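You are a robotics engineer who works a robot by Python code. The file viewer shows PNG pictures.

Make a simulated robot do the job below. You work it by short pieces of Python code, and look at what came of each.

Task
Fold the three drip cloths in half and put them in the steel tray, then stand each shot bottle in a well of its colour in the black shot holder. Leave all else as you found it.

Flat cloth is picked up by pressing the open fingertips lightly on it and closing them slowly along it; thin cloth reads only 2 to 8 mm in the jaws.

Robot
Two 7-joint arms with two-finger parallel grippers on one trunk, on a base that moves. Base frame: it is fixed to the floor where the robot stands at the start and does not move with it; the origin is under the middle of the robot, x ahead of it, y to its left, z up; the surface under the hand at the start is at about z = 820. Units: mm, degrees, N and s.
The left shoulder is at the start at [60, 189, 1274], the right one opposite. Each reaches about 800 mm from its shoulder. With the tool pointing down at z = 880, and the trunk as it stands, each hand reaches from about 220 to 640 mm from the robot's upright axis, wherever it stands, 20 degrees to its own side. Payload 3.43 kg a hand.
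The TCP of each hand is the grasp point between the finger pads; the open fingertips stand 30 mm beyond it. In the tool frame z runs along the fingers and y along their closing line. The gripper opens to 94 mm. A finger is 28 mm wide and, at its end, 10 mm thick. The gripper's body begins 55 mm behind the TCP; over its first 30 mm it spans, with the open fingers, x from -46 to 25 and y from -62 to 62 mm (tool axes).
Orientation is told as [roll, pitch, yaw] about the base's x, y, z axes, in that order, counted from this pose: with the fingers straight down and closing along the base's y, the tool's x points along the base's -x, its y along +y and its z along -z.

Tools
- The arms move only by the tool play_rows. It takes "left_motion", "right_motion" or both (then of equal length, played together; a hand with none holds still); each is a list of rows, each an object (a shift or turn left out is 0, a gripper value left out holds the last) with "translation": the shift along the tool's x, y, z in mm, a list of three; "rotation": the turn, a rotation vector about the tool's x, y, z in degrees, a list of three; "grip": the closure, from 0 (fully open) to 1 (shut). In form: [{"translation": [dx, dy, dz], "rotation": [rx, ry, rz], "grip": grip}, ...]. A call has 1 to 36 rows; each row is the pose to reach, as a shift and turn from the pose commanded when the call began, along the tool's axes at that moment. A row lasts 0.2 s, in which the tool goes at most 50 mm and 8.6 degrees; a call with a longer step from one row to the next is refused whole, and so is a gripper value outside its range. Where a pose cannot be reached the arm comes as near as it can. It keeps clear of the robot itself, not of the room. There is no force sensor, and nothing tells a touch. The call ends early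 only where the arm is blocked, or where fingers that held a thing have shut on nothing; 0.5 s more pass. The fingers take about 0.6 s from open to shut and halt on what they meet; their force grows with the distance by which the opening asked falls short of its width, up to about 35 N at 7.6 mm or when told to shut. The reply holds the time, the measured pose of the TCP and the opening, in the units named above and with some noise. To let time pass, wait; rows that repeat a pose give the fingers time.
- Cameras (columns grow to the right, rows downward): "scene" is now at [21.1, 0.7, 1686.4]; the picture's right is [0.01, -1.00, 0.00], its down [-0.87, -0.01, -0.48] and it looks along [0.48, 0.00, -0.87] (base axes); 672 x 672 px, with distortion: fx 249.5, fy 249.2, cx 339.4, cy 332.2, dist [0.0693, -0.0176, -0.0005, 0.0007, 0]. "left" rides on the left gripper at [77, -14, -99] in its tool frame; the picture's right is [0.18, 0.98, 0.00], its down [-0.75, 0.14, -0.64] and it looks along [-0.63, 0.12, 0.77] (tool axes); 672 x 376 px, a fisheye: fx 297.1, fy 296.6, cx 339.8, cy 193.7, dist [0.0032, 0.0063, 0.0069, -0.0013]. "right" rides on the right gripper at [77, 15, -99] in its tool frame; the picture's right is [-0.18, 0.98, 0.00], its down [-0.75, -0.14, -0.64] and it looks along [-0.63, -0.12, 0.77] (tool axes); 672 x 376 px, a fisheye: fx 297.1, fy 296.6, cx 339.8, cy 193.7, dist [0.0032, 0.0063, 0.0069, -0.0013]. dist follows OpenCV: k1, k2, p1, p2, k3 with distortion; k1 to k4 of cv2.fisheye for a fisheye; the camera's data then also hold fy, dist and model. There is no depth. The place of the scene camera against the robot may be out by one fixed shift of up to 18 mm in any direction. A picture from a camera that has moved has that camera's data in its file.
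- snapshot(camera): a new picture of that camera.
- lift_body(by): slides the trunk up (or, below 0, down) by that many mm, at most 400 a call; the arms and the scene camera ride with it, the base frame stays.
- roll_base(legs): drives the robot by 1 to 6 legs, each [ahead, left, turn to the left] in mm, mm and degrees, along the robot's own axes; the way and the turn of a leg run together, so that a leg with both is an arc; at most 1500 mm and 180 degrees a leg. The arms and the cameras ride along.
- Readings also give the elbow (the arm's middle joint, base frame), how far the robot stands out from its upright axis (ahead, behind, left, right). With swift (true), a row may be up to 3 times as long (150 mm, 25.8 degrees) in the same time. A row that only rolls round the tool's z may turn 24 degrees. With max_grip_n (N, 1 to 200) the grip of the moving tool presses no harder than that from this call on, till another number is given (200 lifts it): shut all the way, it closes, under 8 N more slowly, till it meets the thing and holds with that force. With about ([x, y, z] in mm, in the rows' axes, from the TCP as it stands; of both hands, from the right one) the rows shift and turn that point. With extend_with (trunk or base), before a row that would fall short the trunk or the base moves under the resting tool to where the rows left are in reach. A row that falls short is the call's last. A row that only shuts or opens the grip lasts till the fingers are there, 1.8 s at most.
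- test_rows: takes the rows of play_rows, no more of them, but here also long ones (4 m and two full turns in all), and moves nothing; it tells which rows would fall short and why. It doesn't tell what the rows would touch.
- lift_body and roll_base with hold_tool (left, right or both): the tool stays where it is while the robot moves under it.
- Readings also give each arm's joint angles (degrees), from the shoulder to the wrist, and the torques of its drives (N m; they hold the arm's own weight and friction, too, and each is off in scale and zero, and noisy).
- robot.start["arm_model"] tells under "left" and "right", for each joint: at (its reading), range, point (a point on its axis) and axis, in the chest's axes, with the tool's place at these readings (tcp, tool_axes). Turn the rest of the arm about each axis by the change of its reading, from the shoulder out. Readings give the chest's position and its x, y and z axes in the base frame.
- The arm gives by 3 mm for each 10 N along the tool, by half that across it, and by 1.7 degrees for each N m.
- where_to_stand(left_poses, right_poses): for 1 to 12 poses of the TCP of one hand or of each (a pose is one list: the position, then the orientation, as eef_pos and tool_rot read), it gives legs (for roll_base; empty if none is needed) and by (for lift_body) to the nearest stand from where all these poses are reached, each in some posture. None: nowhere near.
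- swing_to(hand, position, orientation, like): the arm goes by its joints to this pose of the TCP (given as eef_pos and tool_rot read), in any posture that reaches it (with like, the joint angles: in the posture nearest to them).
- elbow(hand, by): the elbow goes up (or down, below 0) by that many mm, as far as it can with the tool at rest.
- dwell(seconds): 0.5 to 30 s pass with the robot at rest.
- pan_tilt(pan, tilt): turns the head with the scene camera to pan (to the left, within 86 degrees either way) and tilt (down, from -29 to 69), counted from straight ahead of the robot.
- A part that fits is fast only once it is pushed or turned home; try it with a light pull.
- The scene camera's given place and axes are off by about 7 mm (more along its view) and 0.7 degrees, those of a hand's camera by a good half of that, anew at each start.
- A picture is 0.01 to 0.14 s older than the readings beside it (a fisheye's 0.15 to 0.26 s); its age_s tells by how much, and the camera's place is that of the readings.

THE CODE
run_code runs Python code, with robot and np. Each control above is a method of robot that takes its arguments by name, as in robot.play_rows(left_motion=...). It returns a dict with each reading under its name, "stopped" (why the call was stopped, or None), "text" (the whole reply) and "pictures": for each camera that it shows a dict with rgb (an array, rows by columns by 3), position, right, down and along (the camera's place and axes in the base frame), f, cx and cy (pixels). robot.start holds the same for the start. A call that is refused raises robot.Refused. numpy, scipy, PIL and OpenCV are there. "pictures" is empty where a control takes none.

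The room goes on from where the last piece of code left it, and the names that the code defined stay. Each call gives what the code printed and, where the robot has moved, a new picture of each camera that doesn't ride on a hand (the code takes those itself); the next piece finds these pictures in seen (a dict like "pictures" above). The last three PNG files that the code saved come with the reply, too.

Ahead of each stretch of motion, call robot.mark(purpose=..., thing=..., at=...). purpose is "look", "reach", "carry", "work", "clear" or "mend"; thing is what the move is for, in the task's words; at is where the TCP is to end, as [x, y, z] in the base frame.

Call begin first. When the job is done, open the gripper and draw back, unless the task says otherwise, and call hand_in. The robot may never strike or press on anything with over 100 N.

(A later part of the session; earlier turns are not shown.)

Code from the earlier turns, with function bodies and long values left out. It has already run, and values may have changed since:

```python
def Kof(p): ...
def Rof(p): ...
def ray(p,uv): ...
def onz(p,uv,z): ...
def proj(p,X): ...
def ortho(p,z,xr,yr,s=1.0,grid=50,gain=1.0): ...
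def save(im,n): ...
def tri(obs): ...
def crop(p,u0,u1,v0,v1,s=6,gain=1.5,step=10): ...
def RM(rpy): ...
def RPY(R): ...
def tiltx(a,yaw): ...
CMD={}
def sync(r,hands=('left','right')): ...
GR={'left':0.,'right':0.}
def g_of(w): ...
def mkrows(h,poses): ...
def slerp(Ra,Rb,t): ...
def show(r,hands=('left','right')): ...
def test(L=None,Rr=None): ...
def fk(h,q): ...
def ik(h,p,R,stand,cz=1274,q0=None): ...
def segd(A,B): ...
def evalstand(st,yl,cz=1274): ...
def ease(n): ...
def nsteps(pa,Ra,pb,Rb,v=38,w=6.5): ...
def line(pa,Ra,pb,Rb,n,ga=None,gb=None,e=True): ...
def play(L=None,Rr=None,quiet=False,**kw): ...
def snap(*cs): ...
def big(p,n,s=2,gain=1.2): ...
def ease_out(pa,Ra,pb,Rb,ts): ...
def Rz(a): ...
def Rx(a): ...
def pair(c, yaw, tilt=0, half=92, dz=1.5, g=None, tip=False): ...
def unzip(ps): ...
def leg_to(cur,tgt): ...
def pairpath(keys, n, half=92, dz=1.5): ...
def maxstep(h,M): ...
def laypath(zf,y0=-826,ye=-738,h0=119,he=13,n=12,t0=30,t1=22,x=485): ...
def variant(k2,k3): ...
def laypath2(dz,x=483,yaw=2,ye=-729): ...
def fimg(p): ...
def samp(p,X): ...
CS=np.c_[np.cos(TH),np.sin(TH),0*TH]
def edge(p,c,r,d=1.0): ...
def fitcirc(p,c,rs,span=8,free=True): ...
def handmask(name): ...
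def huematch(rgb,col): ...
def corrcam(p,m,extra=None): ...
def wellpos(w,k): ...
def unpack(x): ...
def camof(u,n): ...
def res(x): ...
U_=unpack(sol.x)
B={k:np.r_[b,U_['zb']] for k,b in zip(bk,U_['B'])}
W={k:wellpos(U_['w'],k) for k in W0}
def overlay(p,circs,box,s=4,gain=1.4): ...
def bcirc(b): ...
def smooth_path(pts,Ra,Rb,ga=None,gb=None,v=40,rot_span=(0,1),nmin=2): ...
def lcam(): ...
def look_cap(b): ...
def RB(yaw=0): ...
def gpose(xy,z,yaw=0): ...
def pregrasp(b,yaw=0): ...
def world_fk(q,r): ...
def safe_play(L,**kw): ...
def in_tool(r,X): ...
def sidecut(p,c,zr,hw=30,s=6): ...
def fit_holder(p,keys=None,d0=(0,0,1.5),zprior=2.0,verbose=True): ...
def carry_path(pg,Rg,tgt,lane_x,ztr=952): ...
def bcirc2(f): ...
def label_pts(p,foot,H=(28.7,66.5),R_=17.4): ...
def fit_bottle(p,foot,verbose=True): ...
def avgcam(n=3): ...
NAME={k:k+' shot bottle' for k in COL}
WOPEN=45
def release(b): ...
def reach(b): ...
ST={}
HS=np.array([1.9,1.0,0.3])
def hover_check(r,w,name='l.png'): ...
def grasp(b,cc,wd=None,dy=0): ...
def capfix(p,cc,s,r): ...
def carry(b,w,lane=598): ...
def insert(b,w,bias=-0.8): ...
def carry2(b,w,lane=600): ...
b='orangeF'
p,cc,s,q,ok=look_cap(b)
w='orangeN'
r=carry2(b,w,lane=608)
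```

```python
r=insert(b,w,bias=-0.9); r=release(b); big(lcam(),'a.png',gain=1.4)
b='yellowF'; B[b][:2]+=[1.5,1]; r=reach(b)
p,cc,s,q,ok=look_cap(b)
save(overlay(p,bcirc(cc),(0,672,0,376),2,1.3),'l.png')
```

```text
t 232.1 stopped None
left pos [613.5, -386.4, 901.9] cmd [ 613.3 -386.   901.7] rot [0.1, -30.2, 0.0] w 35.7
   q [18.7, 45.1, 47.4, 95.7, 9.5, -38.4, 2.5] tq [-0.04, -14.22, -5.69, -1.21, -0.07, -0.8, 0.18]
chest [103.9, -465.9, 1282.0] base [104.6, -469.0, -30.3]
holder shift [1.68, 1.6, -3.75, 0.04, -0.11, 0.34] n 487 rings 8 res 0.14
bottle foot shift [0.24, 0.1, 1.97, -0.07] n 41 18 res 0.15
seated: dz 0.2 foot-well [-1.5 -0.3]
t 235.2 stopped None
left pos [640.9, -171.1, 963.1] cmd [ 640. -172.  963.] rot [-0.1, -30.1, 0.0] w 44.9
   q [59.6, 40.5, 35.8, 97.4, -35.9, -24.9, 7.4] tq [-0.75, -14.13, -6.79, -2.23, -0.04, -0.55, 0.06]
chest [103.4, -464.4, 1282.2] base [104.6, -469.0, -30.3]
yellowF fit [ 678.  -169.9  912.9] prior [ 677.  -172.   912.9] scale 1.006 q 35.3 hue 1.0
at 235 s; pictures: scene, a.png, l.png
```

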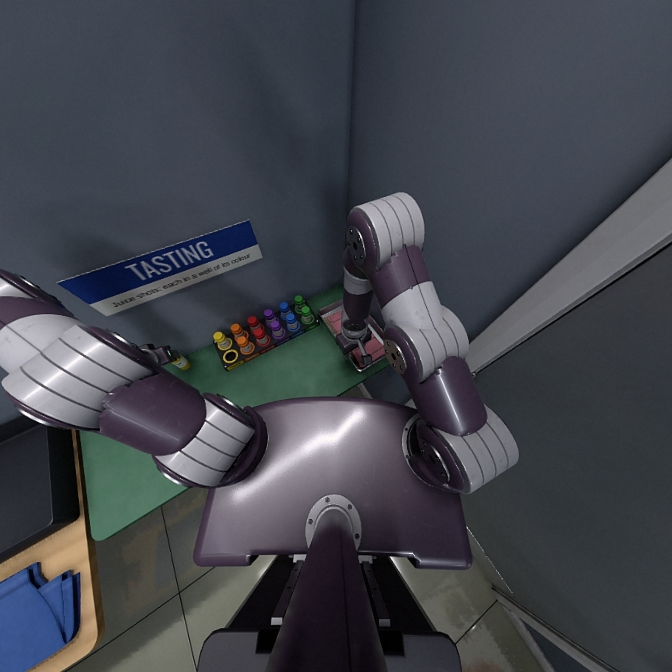

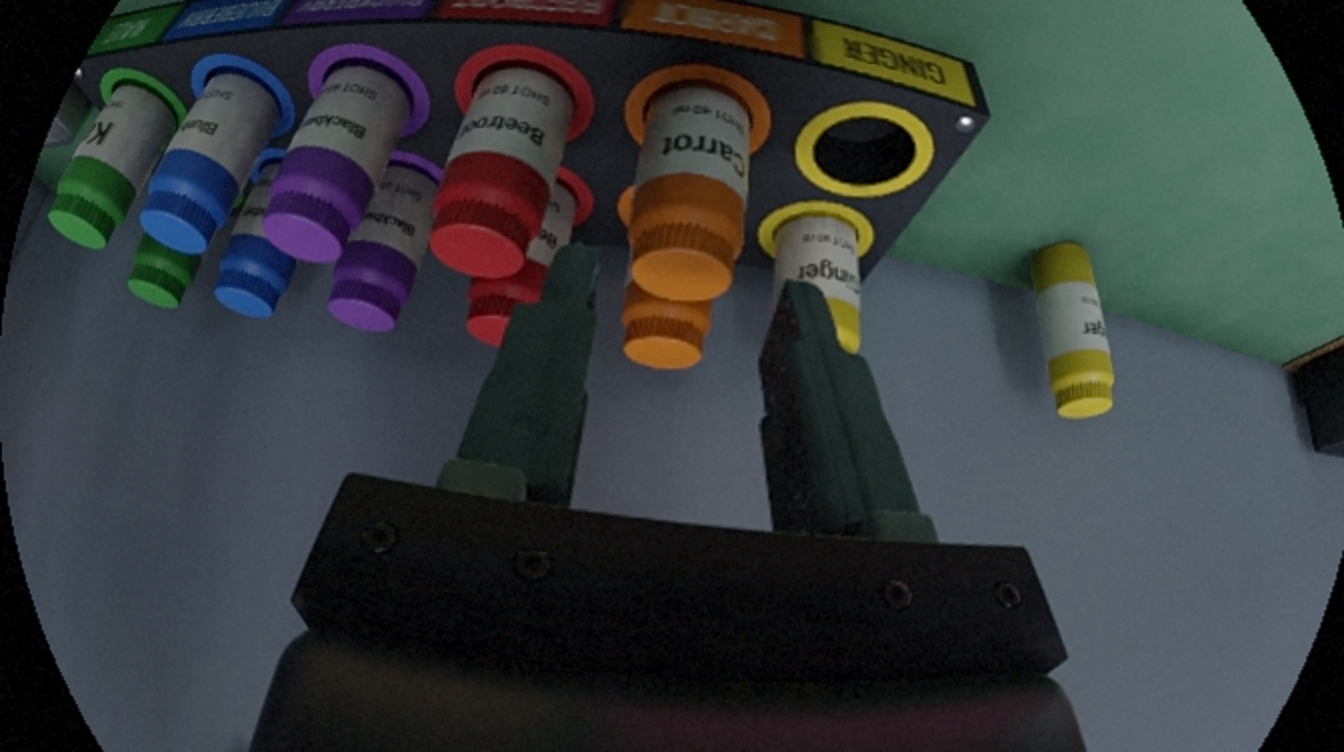

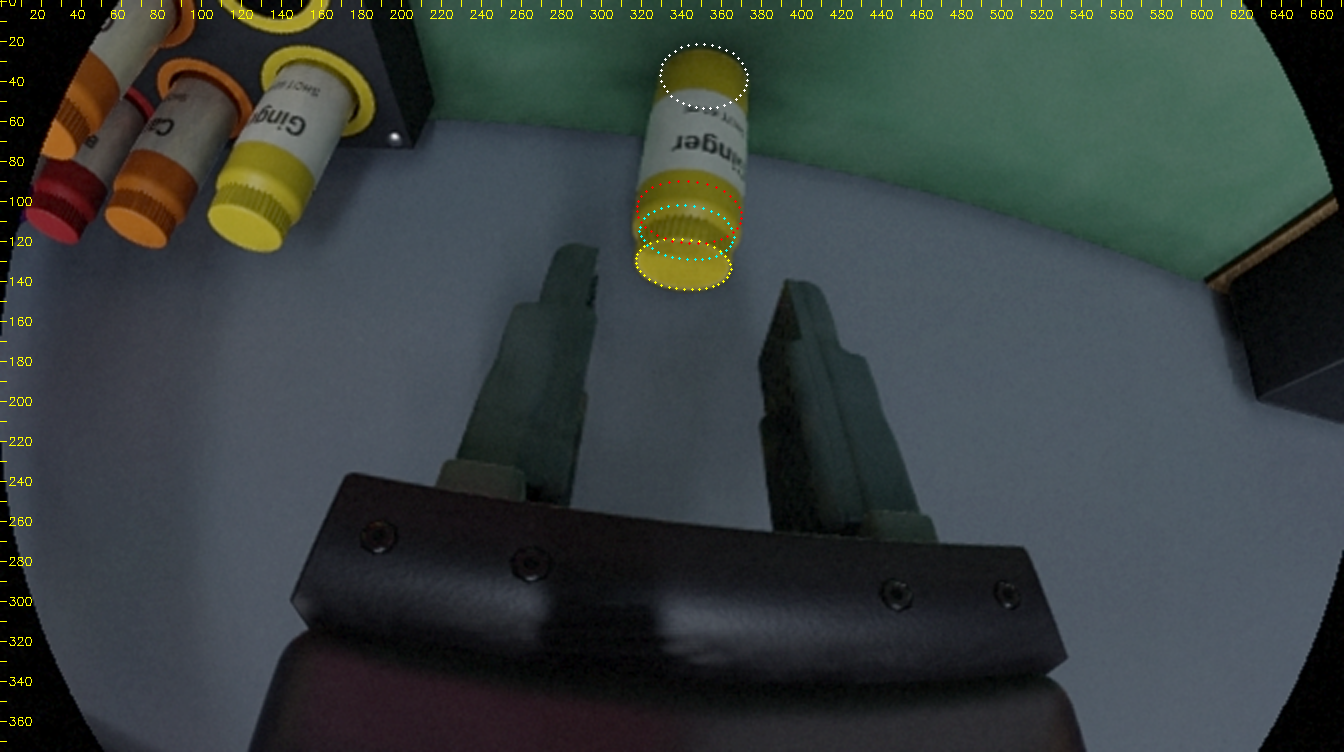

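```python
r=grasp(b,capfix(p,cc,s,r))
w='yellowN'
pg,Rg=CMD['left']; tgt=np.r_[(W[w]+HS)[:2],864]+ST['off']+[-0.3,0.3,0]
L=smooth_path([pg,pg+[-2,-2,24],(650,-215,948),(620,-280,951),tgt+[0,0.5,3]],Rg,Rg,v=44)+[(tgt,Rg,None)]
robot.mark(purpose='carry',thing=NAME['yellow'],at=[float(v) for v in tgt])
r=safe_play(L); hover_check(r,w)
```

```text
cap for the grip [ 676.5 -170.7  912.9]
grip 36.7 [672.8, -170.9, 895.2] [ 671.5 -170.7  895. ]
t 239.3 stopped None
left pos [613.3, -323.8, 938.0] cmd [ 612.3 -323.8  937.2] rot [-0.1, -30.1, -0.2] w 36.7
   q [32.4, 36.5, 48.7, 101.2, -2.1, -36.6, -0.4] tq [-0.63, -13.24, -5.76, -0.98, -0.14, -0.83, 0.2]
chest [103.6, -465.1, 1282.2] base [104.6, -469.0, -30.3]
holder shift [2.21, 1.48, -0.42, 0.1, -0.11, 0.45] n 404 rings 7 res 0.11
bottle foot shift [-0.82, -0.13, 1.14, 0.58] n 41 18 res 0.28
yellowN well [ 617.9 -323.7  853.1] axis [ 617.6 -323.8  864.8] err [0.3 0.2] width 36.7
at 239 s; pictures: scene, l.png
```

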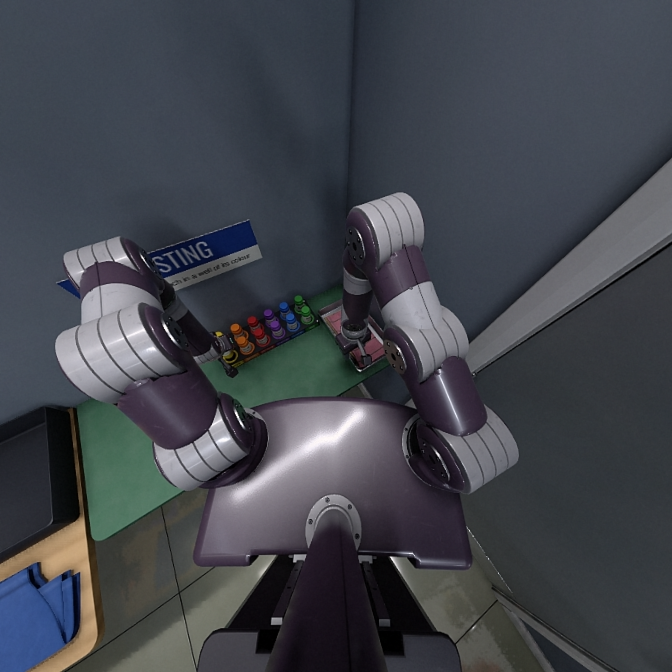

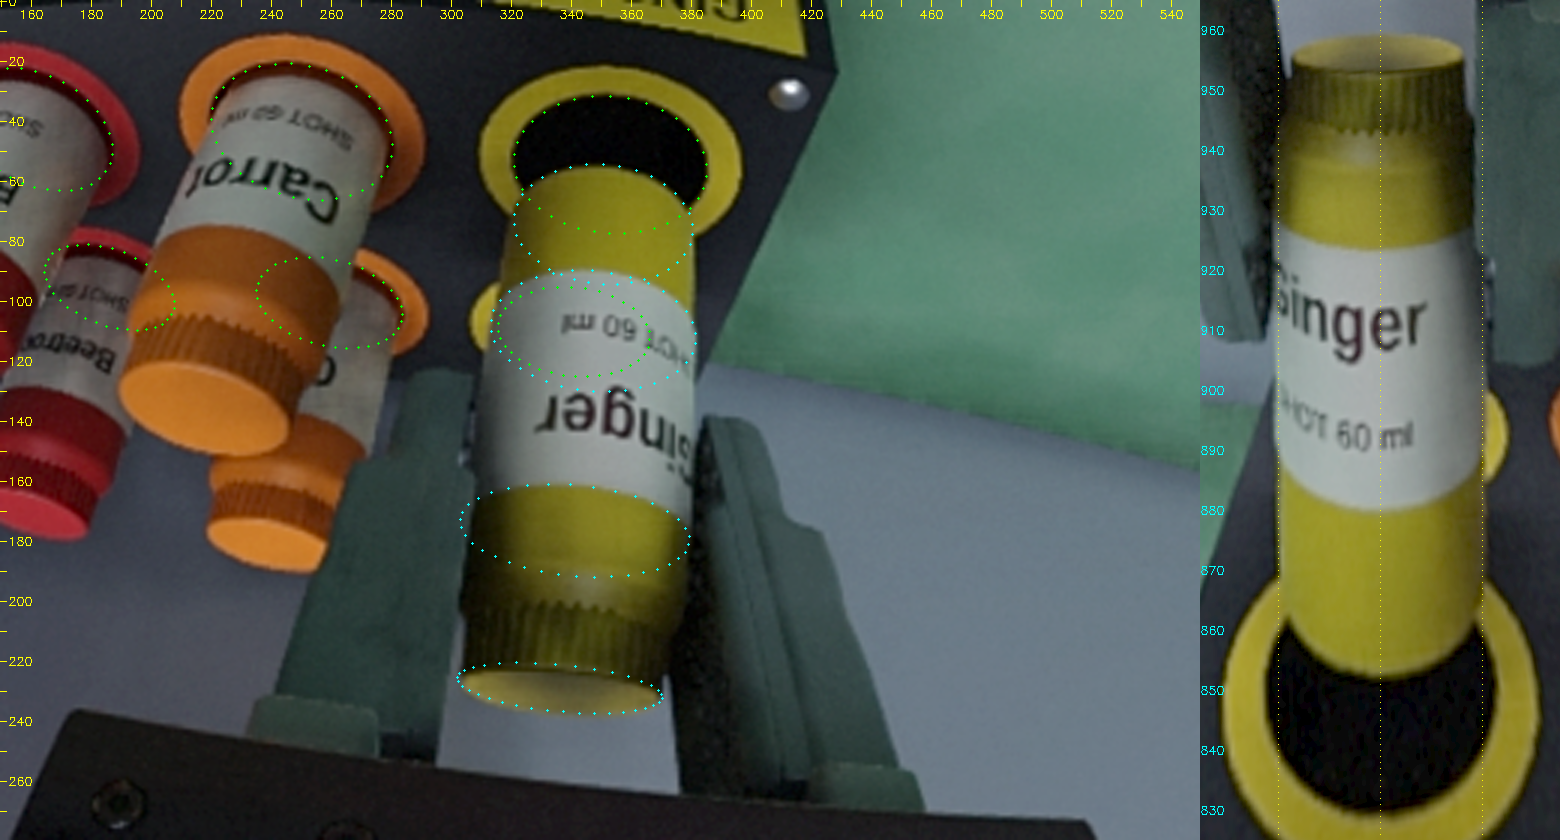

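```python
r=insert(b,w,bias=-0.9)
p0,Rg=CMD['left']; up=p0+[-26,0,62]; end=np.array([545,-285,1020.]); g=g_of(WOPEN)
L=[(p0,Rg,g)]+[(a,b_,g) for a,b_,_ in line(p0,Rg,up,Rg,3,e=False)]+[(up+(end-up)*t,Rg,g*(1-t)) for t in (0.35,0.65,0.88,1)]
q0,Rq=CMD['right']
Rr=line(q0,Rq,(385,-665,1050),RM([0,0,2]),len(L),GR['right'],0)
t=test(L,Rr)
if 'every row' in t['text']:
    robot.mark(purpose='clear',thing=NAME['yellow'],at=[float(v) for v in end])
    r=play(L,Rr)
    Lz,Rz_,Sz=snap('left','right','scene')
    big(Lz,'l.png',gain=1.3);big(Rz_,'r.png',gain=1.3);save(crop(Sz,195,415,270,400,6,1.3),'a.png')
```

```text
t 240.8 stopped None
left pos [612.4, -323.8, 901.5] cmd [ 611.7 -323.6  901.4] rot [-0.1, -30.1, -0.3] w 36.7
   q [32.5, 43.8, 49.8, 95.1, -2.1, -39.0, -0.5] tq [-0.1, -12.8, -5.53, -1.41, -0.08, -0.64, 0.08]
chest [103.6, -465.5, 1282.1] base [104.6, -469.0, -30.3]
holder shift [2.72, 1.14, -1.73, 0.06, -0.08, 0.49] n 340 rings 7 res 0.11
bottle foot shift [-1.13, -0.07, 3.98, 0.92] n 42 17 res 0.3
seated: dz 0.1 foot-well [-3. -0.]
every row is in reach
t 243.4 stopped None
left pos [545.9, -284.7, 1020.2] cmd [ 545. -285. 1020.] rot [-0.3, -30.0, 0.2] w 93.8
   q [44.4, 15.7, 49.1, 122.9, -11.7, -37.7, -2.7] tq [-0.51, -9.46, -5.63, -0.61, -0.03, -0.63, 0.12]
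right pos [384.8, -664.5, 1049.8] cmd [ 385. -665. 1050.] rot [-0.3, -0.2, 2.0] w 93.8
   q [-29.4, 46.0, -14.4, 134.6, -1.2, 13.5, -1.8] tq [-0.69, -10.36, -6.14, -2.55, 0.08, 0.04, 0.01]
chest [103.1, -465.2, 1282.6] base [104.6, -469.0, -30.3]
at 243 s; pictures: scene, l.png, r.png, a.png
```

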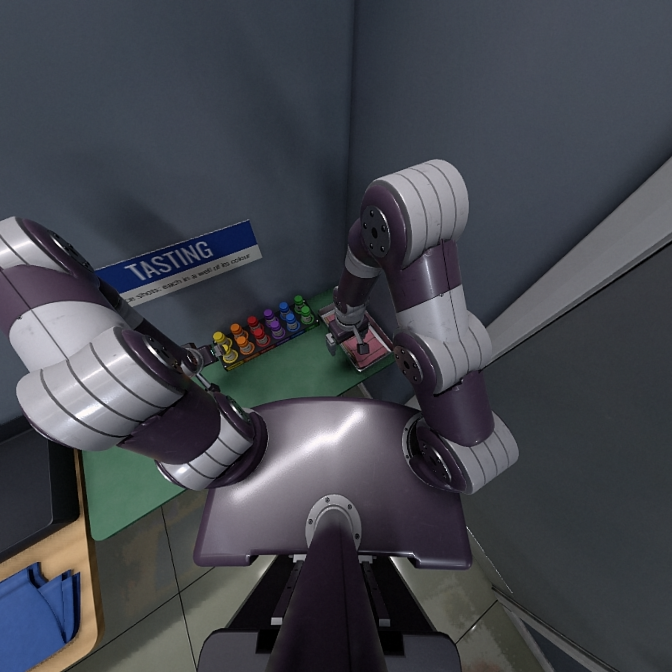

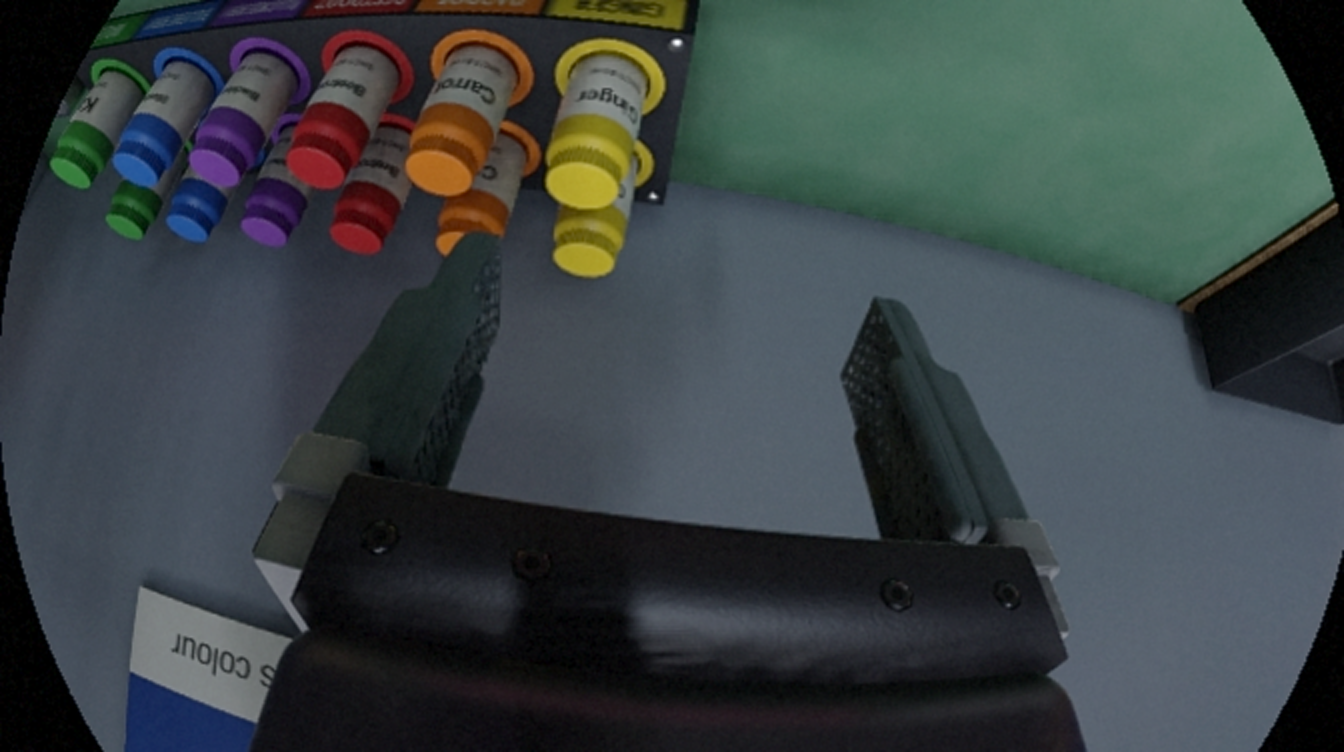

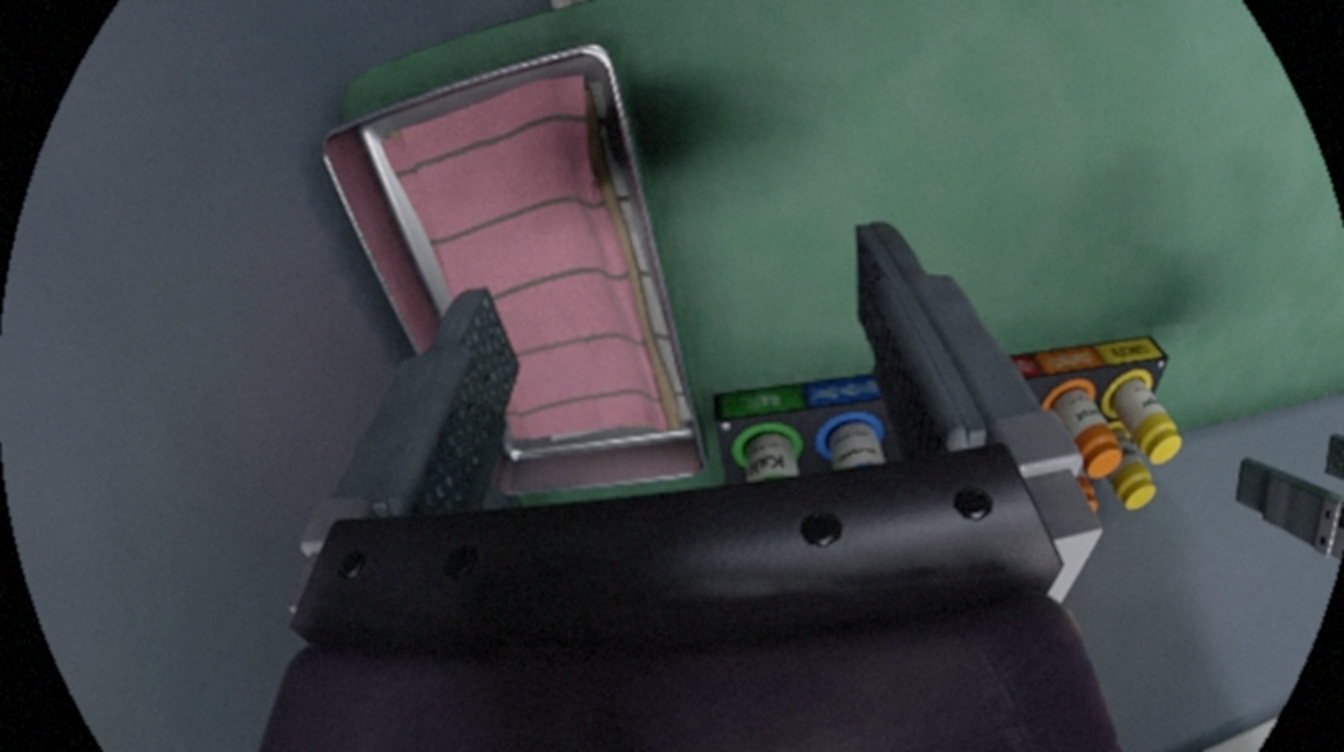

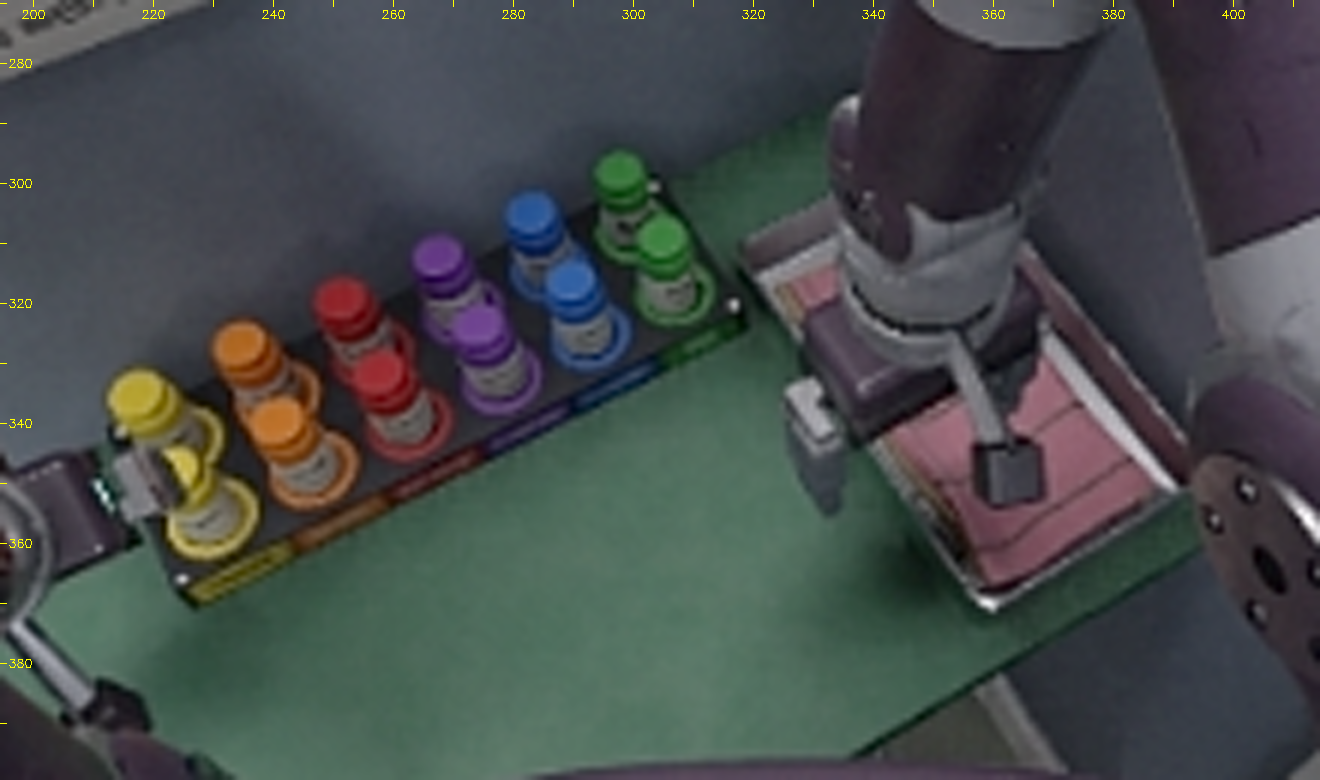

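```python
p=corrcam(Lz,U_['mL']); d,_,_=fit_holder(p,d0=HS)
for k in W:
    c0=np.r_[(W[k]+d)[:2],W[k][2]+d[2]+65.5]
    cc,s,q=fitcirc(p,c0,(14.7,),3)
    print(k,'cap offset',(cc-c0)[:2],'colour match',round(float(huematch(samp(p,cc+9*CS),k[:-1]).mean()),2))
```

```text
holder shift [2.21, 1.62, -1.2, 0.25, -0.07, 0.62] n 187 rings 2 res 0.13
yellowN cap offset [-0.3 -0.4] colour match 1.0
yellowF cap offset [-1.1 -0.3] colour match 1.0
orangeN cap offset [-0.2  0.4] colour match 1.0
orangeF cap offset [0.3 0.4] colour match 0.36
redN cap offset [0.  1.2] colour match 1.0
redF cap offset [0.2 1. ] colour match 1.0
purpleN cap offset [0.7 0.8] colour match 1.0
purpleF cap offset [-0.3  1.8] colour match 1.0
blueN cap offset [0.3 2.4] colour match 1.0
blueF cap offset [-0.4  1.9] colour match 1.0
greenN cap offset [0.3 2.6] colour match 1.0
greenF cap offset [-0.1  2.6] colour match 1.0
at 243 s; pictures: none, as the robot has not moved
```

Request:
hand_in()

```text
Handed in.
```

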